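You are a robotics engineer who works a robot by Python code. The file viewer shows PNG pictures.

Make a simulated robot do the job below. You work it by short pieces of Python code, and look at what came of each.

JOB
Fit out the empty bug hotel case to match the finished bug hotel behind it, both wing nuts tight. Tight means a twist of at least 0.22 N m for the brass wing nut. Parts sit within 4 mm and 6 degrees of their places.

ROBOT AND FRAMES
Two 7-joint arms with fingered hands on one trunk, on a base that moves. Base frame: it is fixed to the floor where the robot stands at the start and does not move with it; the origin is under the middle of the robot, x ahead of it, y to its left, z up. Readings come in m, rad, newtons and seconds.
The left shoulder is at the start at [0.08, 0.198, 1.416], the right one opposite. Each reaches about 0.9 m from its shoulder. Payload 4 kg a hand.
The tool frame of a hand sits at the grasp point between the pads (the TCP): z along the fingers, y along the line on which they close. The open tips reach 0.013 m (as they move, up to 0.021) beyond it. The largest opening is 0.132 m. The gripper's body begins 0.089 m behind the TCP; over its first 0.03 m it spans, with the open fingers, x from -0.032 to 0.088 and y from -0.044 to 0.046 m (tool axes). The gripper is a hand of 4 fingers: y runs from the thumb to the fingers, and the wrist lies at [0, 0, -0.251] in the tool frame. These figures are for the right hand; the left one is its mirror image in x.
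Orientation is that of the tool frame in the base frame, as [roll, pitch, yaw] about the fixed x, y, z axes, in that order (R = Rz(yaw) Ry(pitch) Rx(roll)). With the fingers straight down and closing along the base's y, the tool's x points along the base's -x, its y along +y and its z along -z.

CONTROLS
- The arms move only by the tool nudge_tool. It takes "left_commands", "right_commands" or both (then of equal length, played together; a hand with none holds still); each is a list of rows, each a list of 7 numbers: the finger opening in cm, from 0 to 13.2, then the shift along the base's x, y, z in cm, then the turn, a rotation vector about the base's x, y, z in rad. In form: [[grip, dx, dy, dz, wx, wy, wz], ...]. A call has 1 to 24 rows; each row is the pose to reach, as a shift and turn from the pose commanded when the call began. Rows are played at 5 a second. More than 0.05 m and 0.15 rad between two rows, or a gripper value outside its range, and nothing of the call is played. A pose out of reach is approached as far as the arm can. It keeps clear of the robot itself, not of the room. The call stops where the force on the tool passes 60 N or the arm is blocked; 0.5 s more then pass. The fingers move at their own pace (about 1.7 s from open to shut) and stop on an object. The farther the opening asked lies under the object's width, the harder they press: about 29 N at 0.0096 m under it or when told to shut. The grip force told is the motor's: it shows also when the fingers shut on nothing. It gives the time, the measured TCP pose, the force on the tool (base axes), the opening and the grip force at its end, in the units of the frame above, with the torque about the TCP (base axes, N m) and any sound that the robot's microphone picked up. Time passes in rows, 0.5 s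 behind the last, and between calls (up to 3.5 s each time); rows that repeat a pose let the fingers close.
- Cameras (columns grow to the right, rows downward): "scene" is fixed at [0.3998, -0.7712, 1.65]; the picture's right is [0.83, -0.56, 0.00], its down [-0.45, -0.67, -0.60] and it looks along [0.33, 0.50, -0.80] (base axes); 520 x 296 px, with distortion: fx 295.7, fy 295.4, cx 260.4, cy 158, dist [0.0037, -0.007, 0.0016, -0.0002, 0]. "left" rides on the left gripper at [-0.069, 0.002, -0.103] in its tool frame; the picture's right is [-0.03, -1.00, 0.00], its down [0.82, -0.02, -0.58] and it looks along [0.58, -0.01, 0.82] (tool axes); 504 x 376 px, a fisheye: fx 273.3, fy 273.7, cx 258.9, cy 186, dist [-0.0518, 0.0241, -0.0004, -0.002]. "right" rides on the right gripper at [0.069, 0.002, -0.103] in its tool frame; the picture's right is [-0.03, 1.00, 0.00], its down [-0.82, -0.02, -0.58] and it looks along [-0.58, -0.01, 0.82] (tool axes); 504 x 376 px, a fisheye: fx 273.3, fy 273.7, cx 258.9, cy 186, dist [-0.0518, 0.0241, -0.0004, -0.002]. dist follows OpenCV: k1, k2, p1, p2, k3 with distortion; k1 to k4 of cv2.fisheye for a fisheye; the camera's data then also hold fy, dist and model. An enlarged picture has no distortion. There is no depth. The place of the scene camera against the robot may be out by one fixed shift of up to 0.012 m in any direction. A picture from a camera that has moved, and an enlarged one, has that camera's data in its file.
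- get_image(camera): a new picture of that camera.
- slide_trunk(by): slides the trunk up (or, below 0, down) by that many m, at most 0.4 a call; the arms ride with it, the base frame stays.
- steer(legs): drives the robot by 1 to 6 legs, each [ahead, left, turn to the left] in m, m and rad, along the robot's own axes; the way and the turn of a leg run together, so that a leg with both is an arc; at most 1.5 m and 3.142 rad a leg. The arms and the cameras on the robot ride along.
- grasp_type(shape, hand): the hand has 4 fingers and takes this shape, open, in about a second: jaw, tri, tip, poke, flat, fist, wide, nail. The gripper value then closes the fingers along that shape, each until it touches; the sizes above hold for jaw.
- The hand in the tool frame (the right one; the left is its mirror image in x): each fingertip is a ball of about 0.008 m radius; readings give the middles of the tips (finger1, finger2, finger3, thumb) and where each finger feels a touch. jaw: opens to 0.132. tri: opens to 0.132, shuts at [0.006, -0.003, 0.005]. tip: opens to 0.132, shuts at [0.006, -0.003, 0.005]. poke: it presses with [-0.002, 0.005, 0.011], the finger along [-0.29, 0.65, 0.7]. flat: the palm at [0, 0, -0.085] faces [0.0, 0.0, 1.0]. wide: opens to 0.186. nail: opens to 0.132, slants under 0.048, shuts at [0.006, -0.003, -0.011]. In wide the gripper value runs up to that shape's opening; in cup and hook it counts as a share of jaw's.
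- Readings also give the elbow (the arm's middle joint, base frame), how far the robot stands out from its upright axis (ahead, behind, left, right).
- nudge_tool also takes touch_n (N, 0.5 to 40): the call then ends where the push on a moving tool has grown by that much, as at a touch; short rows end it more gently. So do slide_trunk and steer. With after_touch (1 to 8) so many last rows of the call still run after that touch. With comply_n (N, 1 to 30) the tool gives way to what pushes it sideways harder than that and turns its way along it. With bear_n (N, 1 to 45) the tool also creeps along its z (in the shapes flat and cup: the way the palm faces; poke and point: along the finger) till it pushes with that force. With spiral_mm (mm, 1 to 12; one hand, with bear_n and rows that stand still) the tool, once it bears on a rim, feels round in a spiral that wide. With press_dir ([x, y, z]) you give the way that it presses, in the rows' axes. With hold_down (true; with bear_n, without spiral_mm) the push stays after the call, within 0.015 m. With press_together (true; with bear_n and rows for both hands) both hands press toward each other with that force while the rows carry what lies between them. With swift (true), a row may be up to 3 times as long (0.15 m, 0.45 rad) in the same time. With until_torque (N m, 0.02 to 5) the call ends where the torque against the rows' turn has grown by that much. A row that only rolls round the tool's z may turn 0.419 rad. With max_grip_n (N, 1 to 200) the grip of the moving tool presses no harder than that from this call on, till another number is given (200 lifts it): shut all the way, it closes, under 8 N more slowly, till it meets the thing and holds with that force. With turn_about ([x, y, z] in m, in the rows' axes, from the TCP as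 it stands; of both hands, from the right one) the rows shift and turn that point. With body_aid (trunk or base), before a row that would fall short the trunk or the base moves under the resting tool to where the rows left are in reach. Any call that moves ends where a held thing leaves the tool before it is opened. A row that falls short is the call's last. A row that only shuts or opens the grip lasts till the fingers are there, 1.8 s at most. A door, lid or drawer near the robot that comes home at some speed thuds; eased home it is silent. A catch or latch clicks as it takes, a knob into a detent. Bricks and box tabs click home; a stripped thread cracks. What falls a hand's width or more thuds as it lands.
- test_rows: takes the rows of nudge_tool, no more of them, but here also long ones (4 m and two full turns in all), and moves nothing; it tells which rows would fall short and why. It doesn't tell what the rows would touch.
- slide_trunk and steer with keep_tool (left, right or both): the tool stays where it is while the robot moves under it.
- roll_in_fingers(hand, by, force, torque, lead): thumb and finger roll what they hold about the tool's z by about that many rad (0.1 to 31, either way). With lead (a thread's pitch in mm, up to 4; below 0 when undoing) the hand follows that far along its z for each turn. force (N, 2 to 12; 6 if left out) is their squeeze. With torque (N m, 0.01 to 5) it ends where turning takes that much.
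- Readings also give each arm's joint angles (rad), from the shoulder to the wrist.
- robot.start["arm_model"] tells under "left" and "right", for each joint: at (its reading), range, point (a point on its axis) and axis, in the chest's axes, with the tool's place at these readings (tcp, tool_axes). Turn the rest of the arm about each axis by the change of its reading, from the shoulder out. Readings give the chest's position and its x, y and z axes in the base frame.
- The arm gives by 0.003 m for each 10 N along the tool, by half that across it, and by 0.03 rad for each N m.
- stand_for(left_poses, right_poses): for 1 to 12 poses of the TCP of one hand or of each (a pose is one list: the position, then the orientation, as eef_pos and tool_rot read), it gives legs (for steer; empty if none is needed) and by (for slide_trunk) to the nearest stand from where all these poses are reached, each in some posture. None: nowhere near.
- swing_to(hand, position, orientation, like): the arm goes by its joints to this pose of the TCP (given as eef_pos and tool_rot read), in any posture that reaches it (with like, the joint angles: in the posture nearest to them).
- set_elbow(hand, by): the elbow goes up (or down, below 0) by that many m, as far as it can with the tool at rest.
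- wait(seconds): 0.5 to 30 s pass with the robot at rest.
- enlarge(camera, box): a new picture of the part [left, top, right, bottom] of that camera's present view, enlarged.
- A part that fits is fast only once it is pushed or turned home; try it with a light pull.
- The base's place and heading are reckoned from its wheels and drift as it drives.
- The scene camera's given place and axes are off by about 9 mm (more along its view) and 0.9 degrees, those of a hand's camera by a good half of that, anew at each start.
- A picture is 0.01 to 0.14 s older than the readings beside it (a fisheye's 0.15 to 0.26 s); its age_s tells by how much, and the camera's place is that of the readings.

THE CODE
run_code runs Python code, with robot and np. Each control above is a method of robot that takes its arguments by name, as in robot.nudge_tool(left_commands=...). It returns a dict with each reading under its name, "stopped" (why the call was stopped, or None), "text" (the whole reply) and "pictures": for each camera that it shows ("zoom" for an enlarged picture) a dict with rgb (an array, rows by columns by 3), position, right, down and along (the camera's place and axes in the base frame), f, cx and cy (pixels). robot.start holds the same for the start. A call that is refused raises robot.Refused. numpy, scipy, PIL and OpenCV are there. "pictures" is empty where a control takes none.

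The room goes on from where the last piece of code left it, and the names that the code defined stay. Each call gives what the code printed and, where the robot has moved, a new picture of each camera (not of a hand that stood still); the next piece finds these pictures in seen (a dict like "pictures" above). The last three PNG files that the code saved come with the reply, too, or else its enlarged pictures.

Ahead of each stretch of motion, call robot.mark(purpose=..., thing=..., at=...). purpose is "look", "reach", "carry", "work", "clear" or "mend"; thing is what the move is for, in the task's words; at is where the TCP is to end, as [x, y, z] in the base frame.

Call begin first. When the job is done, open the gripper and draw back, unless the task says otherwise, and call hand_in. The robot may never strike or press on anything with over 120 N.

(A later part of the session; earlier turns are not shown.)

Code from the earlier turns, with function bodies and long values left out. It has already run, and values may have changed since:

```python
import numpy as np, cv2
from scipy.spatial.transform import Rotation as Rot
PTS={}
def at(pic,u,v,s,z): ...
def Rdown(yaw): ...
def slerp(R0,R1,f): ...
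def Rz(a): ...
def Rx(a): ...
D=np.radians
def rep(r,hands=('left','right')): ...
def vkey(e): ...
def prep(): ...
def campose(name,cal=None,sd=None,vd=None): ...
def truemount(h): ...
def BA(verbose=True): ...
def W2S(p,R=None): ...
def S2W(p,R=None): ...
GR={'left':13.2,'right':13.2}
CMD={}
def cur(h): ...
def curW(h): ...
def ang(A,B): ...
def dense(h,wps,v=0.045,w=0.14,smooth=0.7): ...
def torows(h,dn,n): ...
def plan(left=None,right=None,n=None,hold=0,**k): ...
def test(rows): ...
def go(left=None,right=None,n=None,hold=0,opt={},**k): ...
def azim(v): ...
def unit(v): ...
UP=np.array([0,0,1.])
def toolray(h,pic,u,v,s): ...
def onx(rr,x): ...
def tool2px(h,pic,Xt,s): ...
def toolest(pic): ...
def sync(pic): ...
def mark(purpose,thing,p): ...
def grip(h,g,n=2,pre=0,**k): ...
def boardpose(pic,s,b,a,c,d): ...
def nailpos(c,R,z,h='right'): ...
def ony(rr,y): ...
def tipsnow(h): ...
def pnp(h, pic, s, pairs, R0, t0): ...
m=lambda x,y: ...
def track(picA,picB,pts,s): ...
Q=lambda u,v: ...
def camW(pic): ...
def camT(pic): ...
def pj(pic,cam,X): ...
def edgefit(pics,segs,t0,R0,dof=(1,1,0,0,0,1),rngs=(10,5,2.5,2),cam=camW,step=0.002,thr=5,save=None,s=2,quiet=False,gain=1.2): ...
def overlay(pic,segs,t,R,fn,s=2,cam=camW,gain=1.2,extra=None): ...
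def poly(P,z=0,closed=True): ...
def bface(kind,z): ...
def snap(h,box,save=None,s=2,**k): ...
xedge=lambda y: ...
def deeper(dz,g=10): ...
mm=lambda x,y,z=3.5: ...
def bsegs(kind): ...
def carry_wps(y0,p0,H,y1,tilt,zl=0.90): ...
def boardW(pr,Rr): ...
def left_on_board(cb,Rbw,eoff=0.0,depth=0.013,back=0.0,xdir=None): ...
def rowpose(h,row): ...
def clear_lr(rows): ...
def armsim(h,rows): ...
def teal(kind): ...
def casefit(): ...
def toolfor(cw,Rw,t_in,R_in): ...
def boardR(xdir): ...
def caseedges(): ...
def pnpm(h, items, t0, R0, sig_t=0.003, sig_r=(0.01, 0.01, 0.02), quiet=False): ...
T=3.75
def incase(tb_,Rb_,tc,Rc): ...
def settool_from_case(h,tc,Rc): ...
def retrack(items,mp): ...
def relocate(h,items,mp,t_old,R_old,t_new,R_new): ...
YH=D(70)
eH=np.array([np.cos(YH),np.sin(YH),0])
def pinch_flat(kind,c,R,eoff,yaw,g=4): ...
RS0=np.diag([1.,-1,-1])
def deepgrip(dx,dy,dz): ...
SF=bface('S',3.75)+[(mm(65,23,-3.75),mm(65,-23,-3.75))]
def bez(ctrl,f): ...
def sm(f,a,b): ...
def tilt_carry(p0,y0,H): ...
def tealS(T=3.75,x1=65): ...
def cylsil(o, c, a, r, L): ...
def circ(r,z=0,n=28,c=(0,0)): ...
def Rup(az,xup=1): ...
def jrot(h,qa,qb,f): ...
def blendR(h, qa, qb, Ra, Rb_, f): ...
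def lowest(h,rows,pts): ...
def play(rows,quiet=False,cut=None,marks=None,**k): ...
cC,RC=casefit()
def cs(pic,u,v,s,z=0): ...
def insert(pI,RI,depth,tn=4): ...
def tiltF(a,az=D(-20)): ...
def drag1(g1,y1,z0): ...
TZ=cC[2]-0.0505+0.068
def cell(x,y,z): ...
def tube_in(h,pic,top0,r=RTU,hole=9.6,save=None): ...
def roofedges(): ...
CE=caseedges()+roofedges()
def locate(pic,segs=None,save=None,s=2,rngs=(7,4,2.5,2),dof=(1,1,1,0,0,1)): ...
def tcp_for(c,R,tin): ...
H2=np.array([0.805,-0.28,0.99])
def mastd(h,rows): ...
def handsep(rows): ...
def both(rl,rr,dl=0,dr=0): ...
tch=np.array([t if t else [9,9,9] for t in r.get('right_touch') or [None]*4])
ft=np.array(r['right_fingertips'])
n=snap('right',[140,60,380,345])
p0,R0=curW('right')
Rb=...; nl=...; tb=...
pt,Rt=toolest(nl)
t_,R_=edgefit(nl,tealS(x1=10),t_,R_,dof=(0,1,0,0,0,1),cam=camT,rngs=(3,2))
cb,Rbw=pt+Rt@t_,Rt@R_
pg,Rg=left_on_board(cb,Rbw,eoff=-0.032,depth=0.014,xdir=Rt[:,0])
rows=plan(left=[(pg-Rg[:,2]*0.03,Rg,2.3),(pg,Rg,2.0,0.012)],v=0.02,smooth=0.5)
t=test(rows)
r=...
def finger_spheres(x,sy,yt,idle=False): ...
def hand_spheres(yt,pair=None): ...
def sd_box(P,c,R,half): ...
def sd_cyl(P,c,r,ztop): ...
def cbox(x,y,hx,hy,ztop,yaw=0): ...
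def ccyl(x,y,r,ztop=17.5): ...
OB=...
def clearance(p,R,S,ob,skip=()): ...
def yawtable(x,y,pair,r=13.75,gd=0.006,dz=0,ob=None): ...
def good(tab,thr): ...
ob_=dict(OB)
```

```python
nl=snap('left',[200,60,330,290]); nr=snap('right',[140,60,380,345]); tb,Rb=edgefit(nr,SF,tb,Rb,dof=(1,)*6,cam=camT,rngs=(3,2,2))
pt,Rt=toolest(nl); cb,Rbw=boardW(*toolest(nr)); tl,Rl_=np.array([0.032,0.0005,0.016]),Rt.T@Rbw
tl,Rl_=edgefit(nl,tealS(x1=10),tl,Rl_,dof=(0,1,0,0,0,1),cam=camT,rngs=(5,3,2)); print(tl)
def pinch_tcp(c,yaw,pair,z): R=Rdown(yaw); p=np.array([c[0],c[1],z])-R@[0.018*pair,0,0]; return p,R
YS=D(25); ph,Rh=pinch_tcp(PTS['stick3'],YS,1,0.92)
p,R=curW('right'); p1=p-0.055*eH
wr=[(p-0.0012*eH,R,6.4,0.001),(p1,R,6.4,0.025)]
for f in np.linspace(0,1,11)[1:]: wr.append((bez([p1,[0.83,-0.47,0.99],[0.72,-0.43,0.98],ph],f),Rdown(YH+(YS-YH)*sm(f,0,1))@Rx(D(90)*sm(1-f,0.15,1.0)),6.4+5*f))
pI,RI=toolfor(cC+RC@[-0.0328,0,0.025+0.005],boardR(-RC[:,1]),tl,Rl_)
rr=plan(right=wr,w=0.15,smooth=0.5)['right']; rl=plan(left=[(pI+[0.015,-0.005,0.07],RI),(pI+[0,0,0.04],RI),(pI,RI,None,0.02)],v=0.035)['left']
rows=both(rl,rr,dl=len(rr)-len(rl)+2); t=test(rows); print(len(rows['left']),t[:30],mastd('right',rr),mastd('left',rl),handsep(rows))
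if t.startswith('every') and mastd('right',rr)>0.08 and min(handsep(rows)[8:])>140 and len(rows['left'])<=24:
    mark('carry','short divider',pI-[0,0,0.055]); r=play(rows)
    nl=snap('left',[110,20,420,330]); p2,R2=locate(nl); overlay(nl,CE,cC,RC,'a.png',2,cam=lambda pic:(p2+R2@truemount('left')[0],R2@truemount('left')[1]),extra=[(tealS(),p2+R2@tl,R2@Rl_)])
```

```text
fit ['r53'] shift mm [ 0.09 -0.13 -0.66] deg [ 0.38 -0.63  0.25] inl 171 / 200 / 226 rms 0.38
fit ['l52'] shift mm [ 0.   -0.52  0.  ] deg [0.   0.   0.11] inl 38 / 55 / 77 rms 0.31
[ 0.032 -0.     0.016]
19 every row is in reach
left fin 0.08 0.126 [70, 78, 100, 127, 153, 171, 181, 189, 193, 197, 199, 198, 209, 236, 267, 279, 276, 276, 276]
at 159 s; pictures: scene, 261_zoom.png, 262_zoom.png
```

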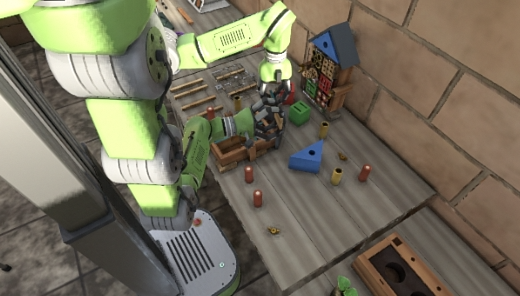

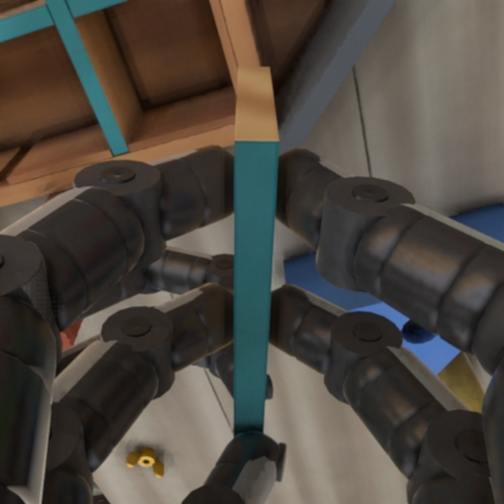

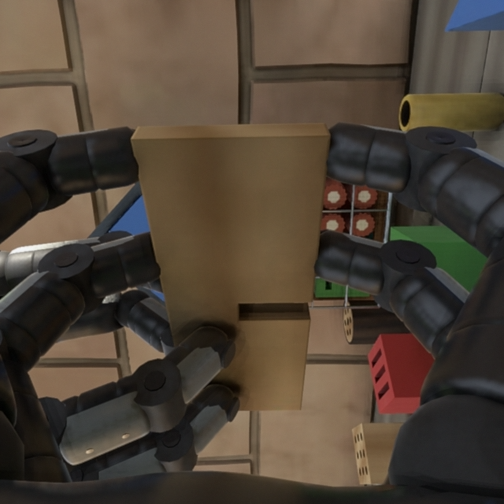

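```python
import inspect, types
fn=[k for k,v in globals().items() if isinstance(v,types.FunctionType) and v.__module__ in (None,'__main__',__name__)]
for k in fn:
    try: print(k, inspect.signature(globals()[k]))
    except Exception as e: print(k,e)
print(rows.keys() if isinstance(rows,dict) else type(rows))
print(GR, CMD)
print(pI,RI,tl,Rl_)
```

```text
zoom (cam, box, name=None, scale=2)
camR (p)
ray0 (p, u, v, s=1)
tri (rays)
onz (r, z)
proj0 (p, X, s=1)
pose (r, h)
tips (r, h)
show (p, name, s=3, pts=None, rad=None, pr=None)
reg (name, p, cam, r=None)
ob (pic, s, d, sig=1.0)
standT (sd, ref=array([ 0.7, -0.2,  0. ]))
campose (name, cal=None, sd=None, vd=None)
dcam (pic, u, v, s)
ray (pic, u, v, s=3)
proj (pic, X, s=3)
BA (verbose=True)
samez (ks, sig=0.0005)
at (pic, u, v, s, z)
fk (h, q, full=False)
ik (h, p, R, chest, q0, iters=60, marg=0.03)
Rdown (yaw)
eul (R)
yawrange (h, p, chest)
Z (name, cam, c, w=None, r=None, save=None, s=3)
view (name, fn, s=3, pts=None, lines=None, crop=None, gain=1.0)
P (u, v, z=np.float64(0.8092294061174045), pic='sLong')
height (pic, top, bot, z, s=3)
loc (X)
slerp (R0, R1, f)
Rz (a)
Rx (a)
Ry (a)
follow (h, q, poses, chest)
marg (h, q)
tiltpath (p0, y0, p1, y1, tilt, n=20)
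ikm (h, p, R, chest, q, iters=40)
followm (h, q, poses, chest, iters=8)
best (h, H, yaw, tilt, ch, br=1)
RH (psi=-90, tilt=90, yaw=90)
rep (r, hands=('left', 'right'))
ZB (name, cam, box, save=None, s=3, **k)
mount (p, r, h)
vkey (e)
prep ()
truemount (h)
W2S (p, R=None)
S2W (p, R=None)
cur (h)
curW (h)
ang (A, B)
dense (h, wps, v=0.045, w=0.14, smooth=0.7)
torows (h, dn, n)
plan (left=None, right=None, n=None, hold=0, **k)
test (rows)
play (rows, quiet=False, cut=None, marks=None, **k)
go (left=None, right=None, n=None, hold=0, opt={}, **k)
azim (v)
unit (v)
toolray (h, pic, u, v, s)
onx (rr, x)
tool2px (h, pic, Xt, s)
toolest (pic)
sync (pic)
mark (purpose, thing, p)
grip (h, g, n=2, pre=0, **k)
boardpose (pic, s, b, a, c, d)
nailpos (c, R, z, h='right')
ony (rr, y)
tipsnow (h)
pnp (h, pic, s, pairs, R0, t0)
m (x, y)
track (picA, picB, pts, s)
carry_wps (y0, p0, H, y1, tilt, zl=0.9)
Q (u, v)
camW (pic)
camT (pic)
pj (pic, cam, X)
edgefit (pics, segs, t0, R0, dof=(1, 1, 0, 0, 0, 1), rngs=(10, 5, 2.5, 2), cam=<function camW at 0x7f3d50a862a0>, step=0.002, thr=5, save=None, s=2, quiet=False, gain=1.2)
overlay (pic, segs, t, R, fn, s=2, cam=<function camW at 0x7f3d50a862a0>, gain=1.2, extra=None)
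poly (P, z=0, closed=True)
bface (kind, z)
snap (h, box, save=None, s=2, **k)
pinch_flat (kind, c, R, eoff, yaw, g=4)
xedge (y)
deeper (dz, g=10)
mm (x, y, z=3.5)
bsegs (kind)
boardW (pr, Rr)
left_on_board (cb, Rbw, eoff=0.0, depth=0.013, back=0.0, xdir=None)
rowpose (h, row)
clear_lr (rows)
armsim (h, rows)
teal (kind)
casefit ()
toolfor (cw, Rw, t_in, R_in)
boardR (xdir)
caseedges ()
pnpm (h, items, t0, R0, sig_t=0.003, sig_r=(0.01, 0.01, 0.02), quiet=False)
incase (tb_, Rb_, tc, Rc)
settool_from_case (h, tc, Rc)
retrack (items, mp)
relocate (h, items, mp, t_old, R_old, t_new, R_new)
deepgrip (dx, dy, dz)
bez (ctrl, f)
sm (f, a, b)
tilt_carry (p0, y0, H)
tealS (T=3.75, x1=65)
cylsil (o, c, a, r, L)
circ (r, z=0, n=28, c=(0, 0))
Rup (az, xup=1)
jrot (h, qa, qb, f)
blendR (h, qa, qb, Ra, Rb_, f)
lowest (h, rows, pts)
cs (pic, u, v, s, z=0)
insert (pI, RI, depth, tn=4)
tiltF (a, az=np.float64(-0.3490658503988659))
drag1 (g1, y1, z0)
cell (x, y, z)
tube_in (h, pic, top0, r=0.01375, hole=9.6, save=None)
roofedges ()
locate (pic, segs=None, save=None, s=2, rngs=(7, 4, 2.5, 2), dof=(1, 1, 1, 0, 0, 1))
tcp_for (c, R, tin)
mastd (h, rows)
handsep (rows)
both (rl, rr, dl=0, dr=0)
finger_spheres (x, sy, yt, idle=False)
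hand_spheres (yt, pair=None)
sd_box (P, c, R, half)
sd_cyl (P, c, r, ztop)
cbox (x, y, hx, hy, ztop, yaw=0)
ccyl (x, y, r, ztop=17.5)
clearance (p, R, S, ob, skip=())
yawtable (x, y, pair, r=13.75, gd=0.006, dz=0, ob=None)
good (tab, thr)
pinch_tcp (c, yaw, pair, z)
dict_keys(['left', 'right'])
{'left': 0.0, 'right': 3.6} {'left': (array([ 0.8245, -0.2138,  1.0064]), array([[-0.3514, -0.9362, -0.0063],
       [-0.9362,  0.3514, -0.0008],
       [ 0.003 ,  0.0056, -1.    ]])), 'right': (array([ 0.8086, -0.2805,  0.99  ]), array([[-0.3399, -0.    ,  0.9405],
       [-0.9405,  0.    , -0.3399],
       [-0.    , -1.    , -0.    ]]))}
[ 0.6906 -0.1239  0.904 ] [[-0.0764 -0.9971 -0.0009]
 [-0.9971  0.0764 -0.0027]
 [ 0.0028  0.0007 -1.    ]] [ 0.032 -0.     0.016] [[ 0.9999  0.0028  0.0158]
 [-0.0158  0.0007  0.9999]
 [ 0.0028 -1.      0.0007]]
at 159 s; pictures: none, as the robot has not moved
```

```python
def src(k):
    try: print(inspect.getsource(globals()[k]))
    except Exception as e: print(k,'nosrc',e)
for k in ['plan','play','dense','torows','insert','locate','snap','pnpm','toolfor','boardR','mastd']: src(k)
print(np.round(np.array(rows['left']),2)); print(np.round(np.array(rows['right']),2))
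print(mastd('right',rows) , handsep(rows))
```

```text
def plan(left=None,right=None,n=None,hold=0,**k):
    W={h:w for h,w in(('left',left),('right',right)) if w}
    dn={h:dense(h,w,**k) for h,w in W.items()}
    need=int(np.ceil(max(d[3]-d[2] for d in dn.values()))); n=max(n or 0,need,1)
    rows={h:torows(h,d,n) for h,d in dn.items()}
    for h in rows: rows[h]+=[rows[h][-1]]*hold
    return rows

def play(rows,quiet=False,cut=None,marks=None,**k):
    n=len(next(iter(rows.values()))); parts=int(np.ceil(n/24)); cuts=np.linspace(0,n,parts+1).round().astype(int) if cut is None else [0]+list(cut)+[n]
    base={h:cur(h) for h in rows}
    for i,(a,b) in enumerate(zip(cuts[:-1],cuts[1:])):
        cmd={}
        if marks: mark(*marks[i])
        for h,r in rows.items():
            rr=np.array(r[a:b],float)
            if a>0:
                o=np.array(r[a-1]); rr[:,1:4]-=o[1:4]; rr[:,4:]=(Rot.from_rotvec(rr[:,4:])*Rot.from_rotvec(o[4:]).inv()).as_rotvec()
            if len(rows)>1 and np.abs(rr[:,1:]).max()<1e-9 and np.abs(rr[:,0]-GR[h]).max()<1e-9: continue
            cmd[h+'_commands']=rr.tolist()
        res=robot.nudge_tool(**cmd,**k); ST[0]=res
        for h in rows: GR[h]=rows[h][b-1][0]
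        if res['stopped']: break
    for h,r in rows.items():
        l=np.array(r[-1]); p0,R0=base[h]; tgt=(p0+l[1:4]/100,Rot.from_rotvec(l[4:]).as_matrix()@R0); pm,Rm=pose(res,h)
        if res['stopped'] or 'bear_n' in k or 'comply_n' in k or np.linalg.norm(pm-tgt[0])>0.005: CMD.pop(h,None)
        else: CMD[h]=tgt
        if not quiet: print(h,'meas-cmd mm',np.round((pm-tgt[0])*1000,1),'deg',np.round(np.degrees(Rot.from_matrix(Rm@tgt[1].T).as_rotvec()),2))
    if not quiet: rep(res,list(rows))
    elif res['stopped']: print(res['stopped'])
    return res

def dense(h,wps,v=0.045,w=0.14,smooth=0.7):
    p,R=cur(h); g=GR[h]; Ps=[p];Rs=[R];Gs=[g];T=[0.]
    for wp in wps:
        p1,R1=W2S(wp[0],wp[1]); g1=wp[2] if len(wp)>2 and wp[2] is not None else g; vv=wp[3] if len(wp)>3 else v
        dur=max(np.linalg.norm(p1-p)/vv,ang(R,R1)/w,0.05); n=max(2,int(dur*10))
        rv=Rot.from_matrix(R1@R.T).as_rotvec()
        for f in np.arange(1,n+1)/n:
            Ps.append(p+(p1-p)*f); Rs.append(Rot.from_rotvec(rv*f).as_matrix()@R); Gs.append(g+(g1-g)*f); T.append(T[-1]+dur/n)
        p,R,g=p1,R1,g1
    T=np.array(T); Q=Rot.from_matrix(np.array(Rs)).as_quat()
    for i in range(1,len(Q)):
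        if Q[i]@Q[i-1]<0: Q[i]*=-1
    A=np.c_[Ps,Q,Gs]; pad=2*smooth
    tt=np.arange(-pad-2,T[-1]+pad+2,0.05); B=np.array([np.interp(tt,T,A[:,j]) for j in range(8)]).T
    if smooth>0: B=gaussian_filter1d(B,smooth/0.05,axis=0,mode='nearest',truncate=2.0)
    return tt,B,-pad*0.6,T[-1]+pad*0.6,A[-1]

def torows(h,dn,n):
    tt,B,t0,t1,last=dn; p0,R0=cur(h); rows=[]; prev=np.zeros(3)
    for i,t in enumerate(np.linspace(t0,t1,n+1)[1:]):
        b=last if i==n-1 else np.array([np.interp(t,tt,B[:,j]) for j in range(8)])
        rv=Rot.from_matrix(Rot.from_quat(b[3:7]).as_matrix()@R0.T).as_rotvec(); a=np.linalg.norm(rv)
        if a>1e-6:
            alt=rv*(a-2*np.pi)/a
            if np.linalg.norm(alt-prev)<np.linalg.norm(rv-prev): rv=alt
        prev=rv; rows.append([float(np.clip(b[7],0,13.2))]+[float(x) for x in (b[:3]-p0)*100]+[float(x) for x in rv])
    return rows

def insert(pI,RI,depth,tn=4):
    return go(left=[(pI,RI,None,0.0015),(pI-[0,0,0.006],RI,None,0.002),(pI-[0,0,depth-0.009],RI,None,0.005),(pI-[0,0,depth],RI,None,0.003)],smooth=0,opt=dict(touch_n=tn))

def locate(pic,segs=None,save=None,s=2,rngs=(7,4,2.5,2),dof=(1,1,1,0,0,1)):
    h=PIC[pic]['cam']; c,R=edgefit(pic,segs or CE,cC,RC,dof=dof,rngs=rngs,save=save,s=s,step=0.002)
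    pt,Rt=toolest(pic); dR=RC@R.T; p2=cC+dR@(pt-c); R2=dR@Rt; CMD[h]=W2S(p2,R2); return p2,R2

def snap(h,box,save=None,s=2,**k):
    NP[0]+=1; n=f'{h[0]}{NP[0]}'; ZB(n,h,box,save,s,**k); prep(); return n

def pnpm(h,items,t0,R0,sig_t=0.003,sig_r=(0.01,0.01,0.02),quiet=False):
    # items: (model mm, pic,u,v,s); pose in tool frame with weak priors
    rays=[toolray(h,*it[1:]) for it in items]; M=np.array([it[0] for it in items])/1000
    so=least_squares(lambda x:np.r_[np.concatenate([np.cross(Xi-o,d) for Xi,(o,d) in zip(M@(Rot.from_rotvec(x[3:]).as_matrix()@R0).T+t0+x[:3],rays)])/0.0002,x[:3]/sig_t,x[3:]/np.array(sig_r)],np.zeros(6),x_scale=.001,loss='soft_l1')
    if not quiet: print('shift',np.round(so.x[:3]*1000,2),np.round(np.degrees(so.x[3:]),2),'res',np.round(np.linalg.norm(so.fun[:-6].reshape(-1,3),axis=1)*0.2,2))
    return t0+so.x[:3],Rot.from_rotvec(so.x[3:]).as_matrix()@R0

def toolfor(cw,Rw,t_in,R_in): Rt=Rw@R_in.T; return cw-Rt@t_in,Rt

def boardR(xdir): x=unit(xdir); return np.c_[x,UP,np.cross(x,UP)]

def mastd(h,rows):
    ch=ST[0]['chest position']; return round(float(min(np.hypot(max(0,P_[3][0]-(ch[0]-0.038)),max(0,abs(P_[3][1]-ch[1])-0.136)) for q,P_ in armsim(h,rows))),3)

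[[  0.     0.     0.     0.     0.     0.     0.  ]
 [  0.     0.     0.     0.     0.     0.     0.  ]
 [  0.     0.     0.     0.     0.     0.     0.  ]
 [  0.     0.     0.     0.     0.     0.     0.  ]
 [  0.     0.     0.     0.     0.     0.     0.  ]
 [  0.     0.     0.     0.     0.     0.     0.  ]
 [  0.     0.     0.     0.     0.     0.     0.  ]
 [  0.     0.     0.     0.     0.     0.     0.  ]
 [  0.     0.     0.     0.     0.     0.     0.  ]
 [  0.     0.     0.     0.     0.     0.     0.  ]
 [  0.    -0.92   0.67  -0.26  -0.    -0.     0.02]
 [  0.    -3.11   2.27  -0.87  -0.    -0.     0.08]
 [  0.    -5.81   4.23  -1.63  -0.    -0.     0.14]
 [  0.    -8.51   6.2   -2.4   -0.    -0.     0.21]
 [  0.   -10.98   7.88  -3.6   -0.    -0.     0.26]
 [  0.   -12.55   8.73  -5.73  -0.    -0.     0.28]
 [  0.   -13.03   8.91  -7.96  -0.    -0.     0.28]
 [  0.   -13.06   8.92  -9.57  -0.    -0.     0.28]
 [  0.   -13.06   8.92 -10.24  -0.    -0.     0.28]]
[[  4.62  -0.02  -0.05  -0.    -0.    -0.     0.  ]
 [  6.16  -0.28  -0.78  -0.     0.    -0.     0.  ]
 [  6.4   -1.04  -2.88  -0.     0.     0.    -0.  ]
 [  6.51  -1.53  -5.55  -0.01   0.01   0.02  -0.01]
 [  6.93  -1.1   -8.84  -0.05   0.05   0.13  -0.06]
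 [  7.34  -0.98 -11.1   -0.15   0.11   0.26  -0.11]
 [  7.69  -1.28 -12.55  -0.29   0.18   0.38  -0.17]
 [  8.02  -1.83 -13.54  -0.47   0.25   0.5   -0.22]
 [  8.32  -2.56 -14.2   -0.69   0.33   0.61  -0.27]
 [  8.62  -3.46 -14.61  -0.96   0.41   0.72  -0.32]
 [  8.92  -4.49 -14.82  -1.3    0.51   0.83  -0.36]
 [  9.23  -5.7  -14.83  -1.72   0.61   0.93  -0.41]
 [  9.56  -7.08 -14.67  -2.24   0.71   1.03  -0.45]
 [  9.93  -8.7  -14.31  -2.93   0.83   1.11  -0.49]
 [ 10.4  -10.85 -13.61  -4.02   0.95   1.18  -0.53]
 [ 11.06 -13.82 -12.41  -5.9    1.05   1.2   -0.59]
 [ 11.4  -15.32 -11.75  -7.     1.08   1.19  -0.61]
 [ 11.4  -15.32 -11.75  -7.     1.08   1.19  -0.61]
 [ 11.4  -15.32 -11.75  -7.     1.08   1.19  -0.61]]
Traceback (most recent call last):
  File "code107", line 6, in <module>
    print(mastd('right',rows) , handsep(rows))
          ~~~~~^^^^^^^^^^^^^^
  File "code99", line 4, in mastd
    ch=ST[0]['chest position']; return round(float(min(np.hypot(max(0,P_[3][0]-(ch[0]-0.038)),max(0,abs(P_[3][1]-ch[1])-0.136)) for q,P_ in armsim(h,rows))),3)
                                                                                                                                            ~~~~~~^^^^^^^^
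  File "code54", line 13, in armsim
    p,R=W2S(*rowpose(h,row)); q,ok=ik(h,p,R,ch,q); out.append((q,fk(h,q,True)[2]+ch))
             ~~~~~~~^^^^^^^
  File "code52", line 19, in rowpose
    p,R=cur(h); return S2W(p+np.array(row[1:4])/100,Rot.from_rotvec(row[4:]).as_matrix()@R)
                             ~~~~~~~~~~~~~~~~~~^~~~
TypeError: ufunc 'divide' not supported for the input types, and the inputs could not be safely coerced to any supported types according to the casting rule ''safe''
at 159 s; pictures: none, as the robot has not moved
```

```python
print(mastd('right',rows['right']))
print(test(rows))
mark('carry','short divider',pI-[0,0,0.055]); r=play(rows)
nl=snap('left',[110,20,420,330],save='a.png'); print(locate(nl,save='b.png'))
```

```text
0.08
every row is in reach
left fingertips at the last pose, as now bent (base frame): [[0.684, -0.106, 0.899], [0.683, -0.142, 0.899], [0.701, -0.143, 0.899], [0.702, -0.107, 0.899]]
right fingertips at the last pose, as now bent (base frame): [[0.626, -0.379, 0.93], [0.659, -0.364, 0.931], [0.685, -0.419, 0.931], [0.652, -0.434, 0.931]]
left meas-cmd mm [-2.3  2.   0.1] deg [ 0.1  -0.02  0.06]
right meas-cmd mm [ 1.  -0.3  0.2] deg [ 0.2  -0.22 -0.06]
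t 163.5 stopped: None
left [ 0.6916 -0.1226  0.9041] rpy [-180.    -0.1  -94.2] F [-0.2, -0.3, 1.0] T [-0.02, 0.01, 0.01] w 0.0025 gf 17.9 q [-0.42 -0.64  0.96  1.44  2.36  2.21 -0.44]
right [ 0.6564 -0.3982  0.9202] rpy [ 179.9    0.3 -154.9] F [-0.4, 0.8, 0.9] T [0.0, -0.01, 0.0] w 0.1139 gf 0.0 q [ 0.   -0.48  0.34  2.09  2.14  2.52  0.13]
["left joints allow a turn about the tool's z of: [2.793, -3.491]", "right joints allow a turn about the tool's z of: [2.793, -3.316]", 'stops so far: 1']
fit ['l54'] shift mm [-1.4   0.56  0.88] deg [ 0.    0.   -0.03] inl 235 / 284 / 892 rms 0.41
(array([ 0.6902, -0.1234,  0.9034]), array([[-0.0734, -0.9973,  0.0004],
       [-0.9973,  0.0734, -0.001 ],
       [ 0.001 , -0.0005, -1.    ]]))
at 163 s; pictures: scene, right, left, a.png, b.png
```

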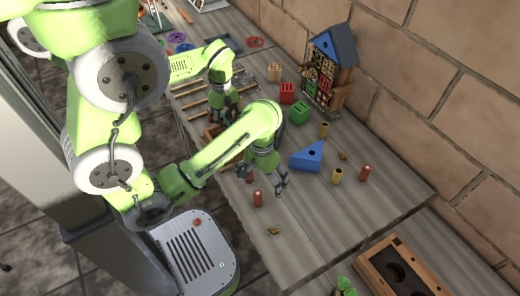

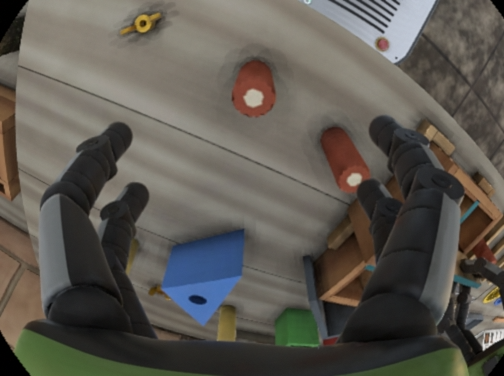

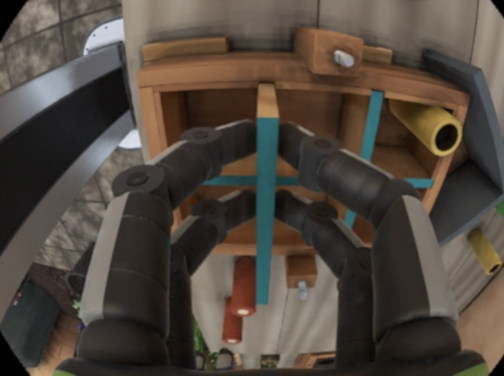

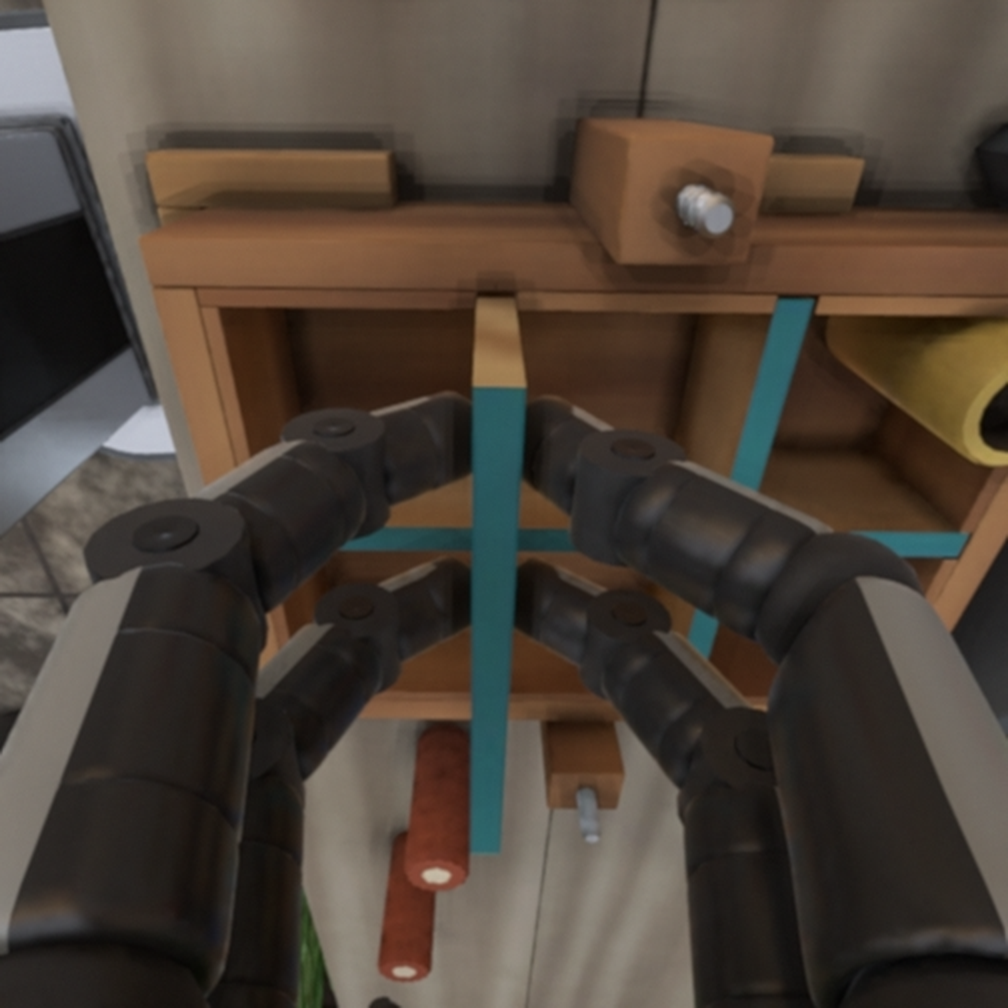

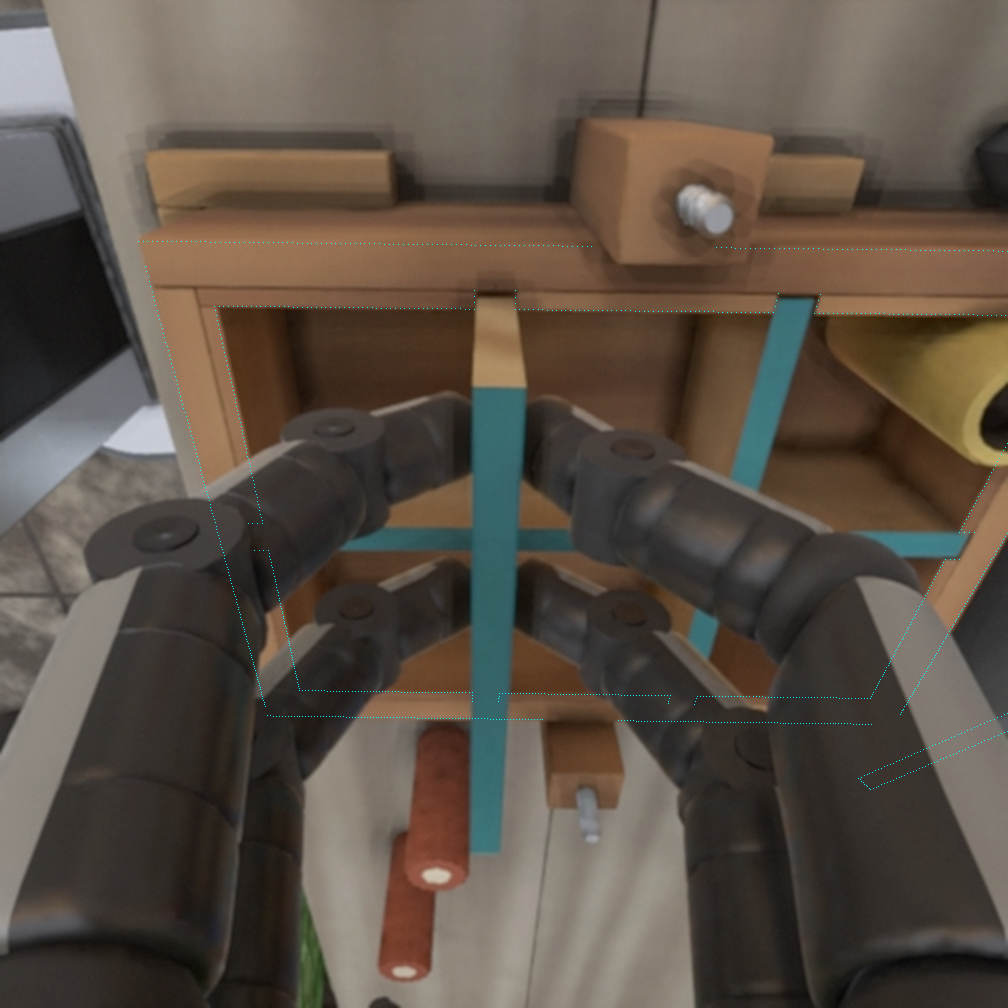

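```python
T=3.75
it=[((-65,25,T),nl,473,387.5,2),((-65,25,-T),nl,526,388,2),((-65,-25,T),nl,477,297,2),((-65,-25,-T),nl,515.5,297,2),((65,25,T),nl,470,853,2),((65,25,-T),nl,501,853.5,2)]
t2,R2=pnpm('left',it,tl,Rl_); print(t2,R2)
pn,Rn=curW('left')
print('board in case mm',np.round(RC.T@(pn+Rn@t2-cC)*1000,2)); print(np.round(RC.T@Rn@R2,4))
pI2,RI2=toolfor(cC+RC@[-0.0327,0,0.027],boardR(-RC[:,1]),t2,R2); print(pI2,pI2-pn,np.degrees(Rot.from_matrix(RI2@Rn.T).as_rotvec()))
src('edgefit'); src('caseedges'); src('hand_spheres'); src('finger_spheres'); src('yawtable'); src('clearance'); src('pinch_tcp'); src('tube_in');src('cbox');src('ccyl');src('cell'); print(OB.keys() if isinstance(OB,dict) else OB)
```

```text
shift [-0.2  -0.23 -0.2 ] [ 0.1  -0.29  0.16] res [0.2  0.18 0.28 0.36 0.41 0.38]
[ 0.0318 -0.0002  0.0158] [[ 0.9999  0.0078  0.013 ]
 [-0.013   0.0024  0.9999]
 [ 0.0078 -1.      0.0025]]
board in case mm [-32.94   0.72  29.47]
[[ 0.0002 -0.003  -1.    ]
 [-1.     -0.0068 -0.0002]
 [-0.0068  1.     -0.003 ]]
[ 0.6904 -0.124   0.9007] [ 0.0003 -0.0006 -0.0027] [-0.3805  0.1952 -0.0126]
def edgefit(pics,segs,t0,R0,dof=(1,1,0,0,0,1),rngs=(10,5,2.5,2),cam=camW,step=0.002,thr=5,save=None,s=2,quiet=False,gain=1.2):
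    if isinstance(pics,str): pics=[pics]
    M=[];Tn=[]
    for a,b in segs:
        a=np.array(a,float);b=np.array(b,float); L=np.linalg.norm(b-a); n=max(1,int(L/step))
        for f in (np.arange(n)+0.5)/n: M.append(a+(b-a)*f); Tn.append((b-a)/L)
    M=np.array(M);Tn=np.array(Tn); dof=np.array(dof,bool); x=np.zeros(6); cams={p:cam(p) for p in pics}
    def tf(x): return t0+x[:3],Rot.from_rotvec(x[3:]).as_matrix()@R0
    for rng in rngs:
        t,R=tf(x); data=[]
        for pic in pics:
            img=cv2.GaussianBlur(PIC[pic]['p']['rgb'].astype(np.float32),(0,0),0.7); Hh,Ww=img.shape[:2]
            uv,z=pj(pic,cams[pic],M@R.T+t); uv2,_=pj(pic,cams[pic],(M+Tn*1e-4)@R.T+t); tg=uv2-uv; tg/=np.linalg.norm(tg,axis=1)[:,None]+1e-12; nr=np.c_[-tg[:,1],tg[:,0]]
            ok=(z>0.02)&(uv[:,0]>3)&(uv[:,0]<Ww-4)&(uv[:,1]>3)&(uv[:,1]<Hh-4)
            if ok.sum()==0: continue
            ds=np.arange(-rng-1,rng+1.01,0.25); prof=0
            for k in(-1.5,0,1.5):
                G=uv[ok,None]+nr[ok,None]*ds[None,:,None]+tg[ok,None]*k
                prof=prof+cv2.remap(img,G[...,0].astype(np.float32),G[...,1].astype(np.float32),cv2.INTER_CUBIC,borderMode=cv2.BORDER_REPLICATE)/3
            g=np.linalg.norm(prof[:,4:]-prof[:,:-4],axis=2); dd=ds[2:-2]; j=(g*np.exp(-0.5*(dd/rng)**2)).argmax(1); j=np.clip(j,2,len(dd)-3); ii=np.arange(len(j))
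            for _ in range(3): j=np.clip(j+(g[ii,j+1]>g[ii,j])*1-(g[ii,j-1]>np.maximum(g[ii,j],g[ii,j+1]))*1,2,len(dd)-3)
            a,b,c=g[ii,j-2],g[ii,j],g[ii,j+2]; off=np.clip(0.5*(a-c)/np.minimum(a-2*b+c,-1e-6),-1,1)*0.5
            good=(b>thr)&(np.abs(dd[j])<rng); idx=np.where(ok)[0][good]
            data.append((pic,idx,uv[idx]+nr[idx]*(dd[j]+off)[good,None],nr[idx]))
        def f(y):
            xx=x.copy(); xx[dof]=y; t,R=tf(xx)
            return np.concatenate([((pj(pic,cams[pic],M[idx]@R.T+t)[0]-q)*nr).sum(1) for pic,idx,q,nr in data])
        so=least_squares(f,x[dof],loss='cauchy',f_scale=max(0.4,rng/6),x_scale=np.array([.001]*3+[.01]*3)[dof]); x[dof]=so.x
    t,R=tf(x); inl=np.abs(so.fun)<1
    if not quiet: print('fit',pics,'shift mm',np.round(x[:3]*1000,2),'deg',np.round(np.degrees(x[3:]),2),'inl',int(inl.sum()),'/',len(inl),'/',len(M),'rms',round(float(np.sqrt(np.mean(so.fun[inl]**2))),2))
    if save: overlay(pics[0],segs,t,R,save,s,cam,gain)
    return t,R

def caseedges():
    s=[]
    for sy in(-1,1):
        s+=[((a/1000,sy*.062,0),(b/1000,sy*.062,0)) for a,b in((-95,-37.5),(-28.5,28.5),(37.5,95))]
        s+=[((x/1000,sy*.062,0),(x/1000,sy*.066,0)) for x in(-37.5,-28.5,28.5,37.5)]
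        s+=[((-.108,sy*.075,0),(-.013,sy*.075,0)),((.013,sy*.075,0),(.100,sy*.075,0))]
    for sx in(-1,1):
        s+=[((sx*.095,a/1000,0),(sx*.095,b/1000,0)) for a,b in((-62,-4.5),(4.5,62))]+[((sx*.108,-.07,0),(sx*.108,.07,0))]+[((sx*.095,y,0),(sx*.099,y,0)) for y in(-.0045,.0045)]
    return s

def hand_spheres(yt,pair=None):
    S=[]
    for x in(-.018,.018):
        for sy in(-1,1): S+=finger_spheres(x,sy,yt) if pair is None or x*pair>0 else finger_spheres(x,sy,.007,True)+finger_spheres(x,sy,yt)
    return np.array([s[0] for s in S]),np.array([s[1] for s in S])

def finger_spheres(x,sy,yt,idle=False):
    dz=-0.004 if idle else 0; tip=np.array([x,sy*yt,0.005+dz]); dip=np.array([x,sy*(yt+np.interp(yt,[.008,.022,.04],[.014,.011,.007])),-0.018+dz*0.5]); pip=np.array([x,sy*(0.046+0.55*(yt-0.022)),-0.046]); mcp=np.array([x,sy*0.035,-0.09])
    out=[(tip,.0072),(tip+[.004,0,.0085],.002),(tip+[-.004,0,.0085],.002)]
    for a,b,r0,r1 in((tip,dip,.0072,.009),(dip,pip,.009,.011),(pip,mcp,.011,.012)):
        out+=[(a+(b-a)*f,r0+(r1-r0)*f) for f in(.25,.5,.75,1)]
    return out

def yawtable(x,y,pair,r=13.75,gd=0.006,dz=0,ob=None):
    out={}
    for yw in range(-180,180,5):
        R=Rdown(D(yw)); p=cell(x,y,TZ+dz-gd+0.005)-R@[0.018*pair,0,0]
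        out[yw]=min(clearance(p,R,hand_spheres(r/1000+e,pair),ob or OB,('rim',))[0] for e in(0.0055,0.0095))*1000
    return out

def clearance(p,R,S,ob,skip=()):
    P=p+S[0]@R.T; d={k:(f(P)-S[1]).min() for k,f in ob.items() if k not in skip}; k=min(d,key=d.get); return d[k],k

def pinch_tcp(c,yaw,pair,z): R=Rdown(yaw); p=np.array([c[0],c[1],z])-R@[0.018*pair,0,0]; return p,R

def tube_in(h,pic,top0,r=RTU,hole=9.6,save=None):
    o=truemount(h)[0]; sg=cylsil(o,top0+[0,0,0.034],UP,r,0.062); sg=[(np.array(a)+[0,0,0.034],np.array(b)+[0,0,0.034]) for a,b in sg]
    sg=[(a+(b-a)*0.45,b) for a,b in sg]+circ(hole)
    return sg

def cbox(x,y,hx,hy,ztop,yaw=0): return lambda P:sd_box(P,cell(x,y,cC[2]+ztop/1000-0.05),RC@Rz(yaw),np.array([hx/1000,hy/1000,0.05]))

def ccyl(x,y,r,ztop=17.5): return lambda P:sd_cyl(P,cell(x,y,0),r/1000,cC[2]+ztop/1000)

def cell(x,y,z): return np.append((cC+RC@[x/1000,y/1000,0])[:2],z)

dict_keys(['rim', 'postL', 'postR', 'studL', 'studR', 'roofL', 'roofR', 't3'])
at 163 s; pictures: none, as the robot has not moved
```

```python
tl,Rl_=t2,R2
RI=slerp(Rn,RI2,0.7); pI=pI2.copy()
mark('carry','short divider',pI-[0,0,0.053]); r=insert(pI,RI,0.056)
nl=snap('left',[110,20,420,330],save='a.png'); print(locate(nl))
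```

```text
left meas-cmd mm [-0.1 -0.1  4.8] deg [ 0.06  0.17 -0.22]
t 167.5 stopped: stopped in row 17 (left hand): the force on the tool changed by as much as was asked; the commanded pose now lies on the row's line, as far along as the tool got
left [ 0.6936 -0.1248  0.8495] rpy [179.7  -0.3 -94.3] F [-1.1, 0.1, 0.7] T [0.05, -0.03, 0.03] w 0.003 gf 17.9 q [-0.41 -0.55  0.8   1.38  2.48  2.01 -0.33]
["left joints allow a turn about the tool's z of: [2.793, -3.316]", 'stops so far: 1', "stopped in row 17 (left hand): the force on the tool changed by as much as was asked; the commanded pose now lies on the row's line, as far along as the tool got"]
fit ['l55'] shift mm [ 0.35 -0.25  0.79] deg [ 0.    0.   -0.01] inl 191 / 220 / 892 rms 0.39
(array([ 0.6904, -0.1238,  0.8492]), array([[-0.0768, -0.997 , -0.0044],
       [-0.997 ,  0.0768, -0.005 ],
       [ 0.0053,  0.004 , -1.    ]]))
at 168 s; pictures: scene, left, a.png
```

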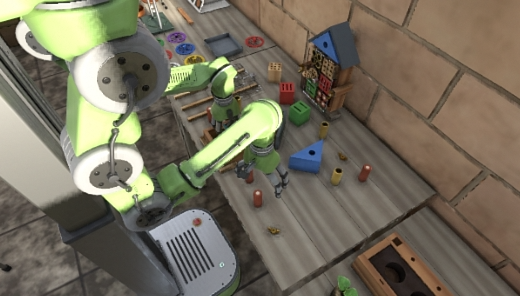

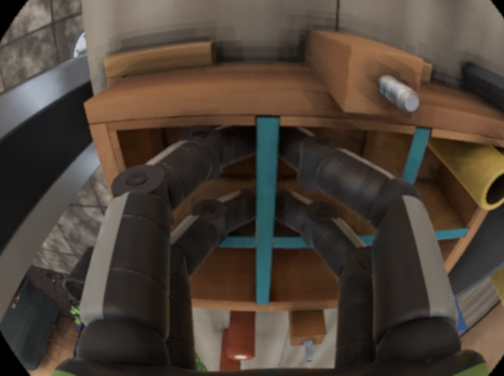

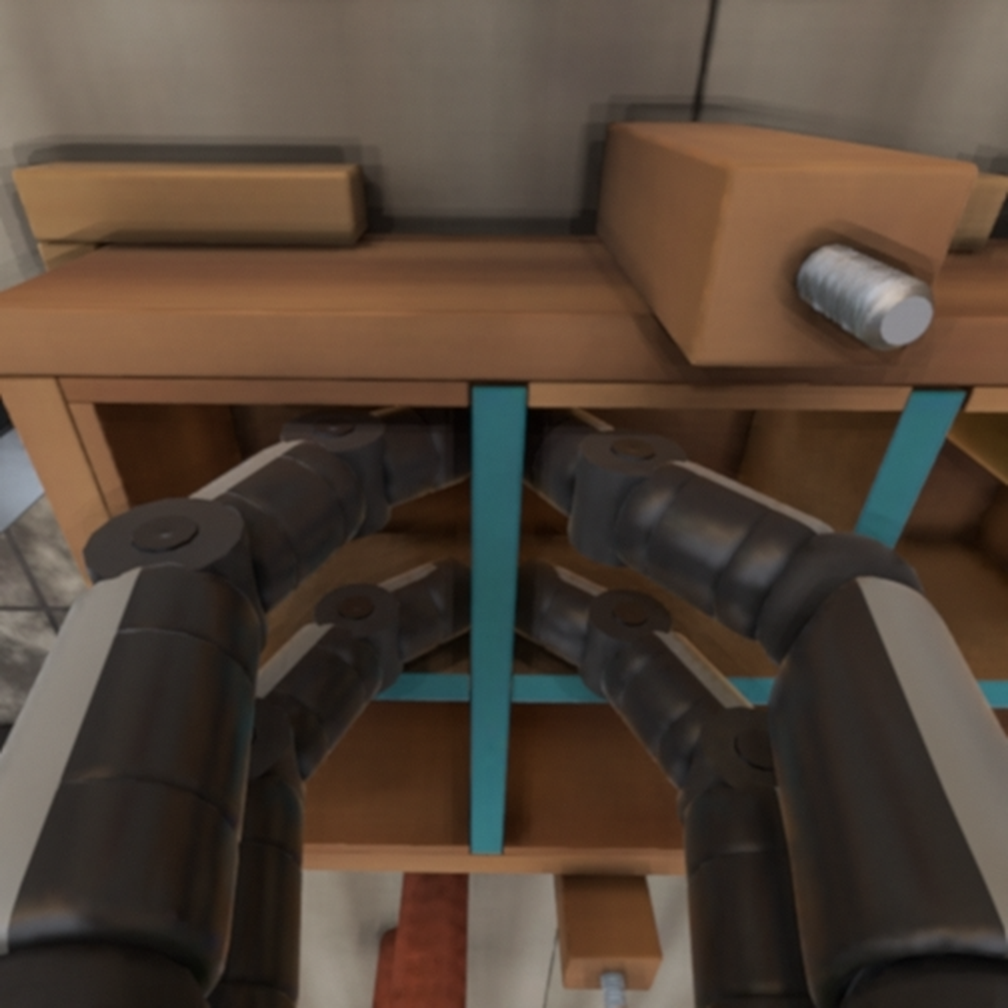

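```python
nr=snap('right',[190,30,400,240],save='a.png')
print(curW('right'), toolest(nr))
for k in ['stick1','stick2','stick3','stick4','tube1','tube2','tube4']: print(k,PTS.get(k))
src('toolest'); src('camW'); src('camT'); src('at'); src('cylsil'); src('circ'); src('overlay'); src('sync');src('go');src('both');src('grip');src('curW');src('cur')
```

```text
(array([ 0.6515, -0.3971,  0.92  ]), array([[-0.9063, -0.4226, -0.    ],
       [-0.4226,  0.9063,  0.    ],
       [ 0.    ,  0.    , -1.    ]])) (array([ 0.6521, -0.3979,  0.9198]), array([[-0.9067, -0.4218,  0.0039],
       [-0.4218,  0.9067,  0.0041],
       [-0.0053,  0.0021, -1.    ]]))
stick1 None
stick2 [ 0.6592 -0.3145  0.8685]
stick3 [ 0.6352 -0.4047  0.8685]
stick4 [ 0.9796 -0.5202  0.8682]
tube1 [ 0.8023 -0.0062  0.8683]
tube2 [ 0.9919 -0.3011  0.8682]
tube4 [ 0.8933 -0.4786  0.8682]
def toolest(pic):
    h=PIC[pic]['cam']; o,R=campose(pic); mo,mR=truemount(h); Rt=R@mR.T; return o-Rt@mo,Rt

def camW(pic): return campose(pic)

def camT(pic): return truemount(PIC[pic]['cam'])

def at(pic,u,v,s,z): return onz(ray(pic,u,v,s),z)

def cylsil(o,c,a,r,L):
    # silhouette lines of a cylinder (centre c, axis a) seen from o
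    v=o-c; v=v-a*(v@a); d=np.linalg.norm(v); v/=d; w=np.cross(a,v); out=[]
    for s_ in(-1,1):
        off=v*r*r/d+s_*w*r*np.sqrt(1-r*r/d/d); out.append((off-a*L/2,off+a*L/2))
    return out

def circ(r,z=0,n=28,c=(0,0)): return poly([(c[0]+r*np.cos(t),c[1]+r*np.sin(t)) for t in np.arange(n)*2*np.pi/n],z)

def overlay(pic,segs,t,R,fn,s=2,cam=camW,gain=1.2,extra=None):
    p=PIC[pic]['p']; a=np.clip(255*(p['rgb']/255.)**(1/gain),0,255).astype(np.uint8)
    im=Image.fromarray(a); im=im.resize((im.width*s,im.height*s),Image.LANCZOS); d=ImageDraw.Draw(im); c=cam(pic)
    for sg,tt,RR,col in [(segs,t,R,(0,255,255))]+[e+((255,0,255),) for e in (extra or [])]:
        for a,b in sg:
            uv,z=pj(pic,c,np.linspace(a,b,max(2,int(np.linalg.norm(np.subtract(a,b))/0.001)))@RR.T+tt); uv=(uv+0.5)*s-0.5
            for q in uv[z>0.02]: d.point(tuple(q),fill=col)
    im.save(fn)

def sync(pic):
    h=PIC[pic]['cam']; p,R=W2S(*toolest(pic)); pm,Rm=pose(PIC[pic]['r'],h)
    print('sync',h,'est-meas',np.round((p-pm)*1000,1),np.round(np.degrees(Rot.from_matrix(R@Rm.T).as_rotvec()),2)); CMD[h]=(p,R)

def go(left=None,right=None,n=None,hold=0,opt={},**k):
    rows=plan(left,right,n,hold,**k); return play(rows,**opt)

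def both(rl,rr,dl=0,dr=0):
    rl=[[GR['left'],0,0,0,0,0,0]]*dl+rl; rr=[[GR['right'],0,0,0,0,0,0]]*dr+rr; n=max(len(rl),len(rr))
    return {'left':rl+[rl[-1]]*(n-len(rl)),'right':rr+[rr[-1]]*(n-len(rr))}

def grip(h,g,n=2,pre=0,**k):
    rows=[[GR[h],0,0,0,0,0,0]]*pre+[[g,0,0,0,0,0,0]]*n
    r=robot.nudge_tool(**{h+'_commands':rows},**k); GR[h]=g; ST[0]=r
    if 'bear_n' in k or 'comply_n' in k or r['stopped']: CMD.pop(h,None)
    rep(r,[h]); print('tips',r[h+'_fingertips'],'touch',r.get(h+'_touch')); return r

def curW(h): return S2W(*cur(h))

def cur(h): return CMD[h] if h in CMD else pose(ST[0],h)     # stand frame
at 168 s; pictures: a.png
```

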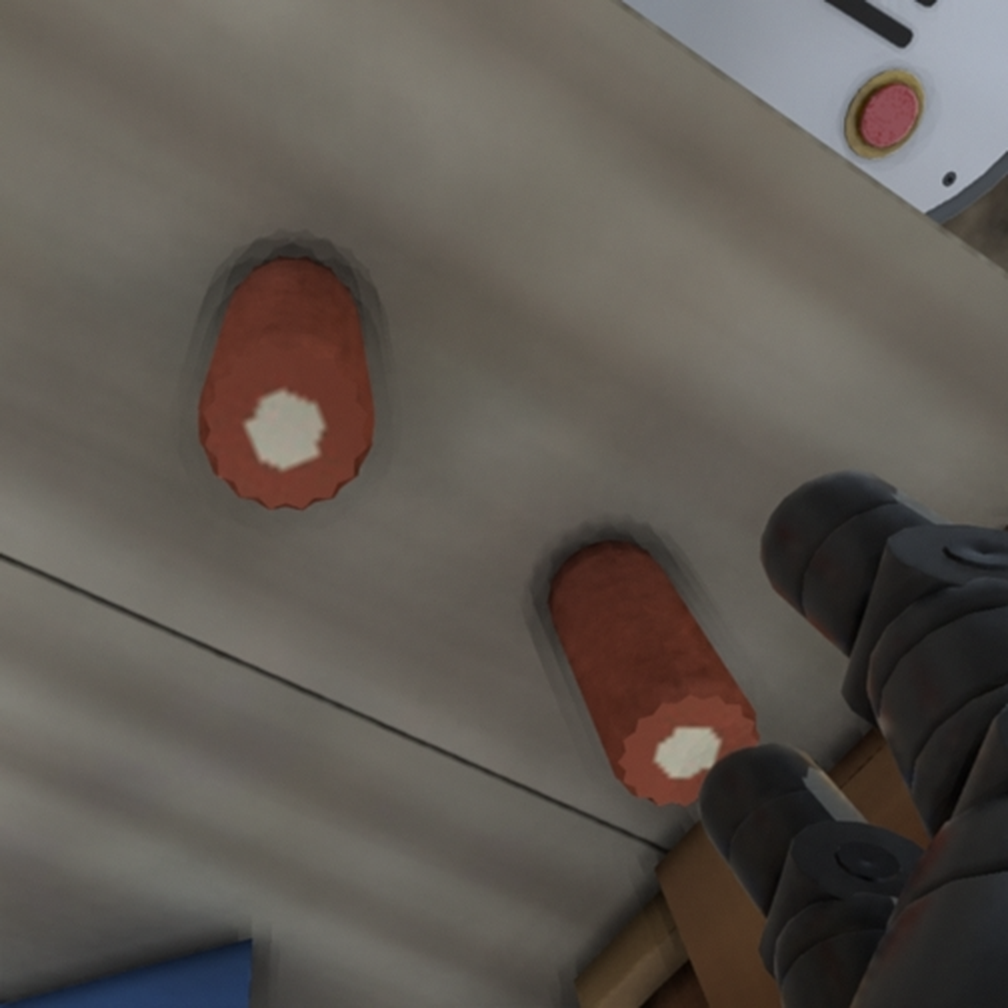

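```python
RS=0.0135
def cylfit(pic,top0,r,save=None,hole=None,rngs=(8,4,2.5,2)):
    o=campose(pic)[0]
    sg=cylsil(o,top0-[0,0,0.034],UP,r,0.060); sg=[(np.array(a)-[0,0,0.034],np.array(b)-[0,0,0.034]) for a,b in sg]
    sg+=circ(r*1000)+(circ(hole) if hole else [])
    t,_=edgefit(pic,sg,top0,np.eye(3),dof=(1,1,0,0,0,0),rngs=rngs,save=save,step=0.001); return t
s3=at(nr,287,425,2,0.8685); s2=at(nr,689,751,2,0.8685); print(s3,s2)
s3f=cylfit(nr,s3,RS,'a.png'); s2f=cylfit(nr,s2,RS); print(s3f,s2f)
OB['dl']=cbox(0,0,95,3.75,-0.5); OB['dn']=cbox(-32.9,0,3.75,62,-0.5); OB['df']=cbox(32.9,0,3.75,62,-0.5)
A_,B_,C_,D_=(-80.4,-47.4),(-51.4,-47.4),(-80.4,-18.4),(-51.4,-18.4)
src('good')
for nm,(x,y) in dict(B=B_).items():
    for pr in(1,-1): print(nm,pr,good(yawtable(x,y,pr,13.5),1.5))
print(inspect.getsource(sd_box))
```

```text
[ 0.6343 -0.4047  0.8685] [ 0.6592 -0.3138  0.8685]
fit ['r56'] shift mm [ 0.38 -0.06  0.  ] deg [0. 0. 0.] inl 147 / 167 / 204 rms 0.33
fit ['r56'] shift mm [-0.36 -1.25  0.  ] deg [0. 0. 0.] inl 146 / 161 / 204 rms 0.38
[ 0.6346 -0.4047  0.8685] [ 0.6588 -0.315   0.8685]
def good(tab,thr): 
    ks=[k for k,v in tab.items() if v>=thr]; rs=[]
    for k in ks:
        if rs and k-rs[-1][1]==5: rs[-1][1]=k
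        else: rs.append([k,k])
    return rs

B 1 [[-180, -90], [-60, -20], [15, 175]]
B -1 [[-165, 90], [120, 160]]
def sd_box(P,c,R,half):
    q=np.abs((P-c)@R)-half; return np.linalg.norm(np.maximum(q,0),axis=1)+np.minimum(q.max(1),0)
at 168 s; pictures: a.png
```

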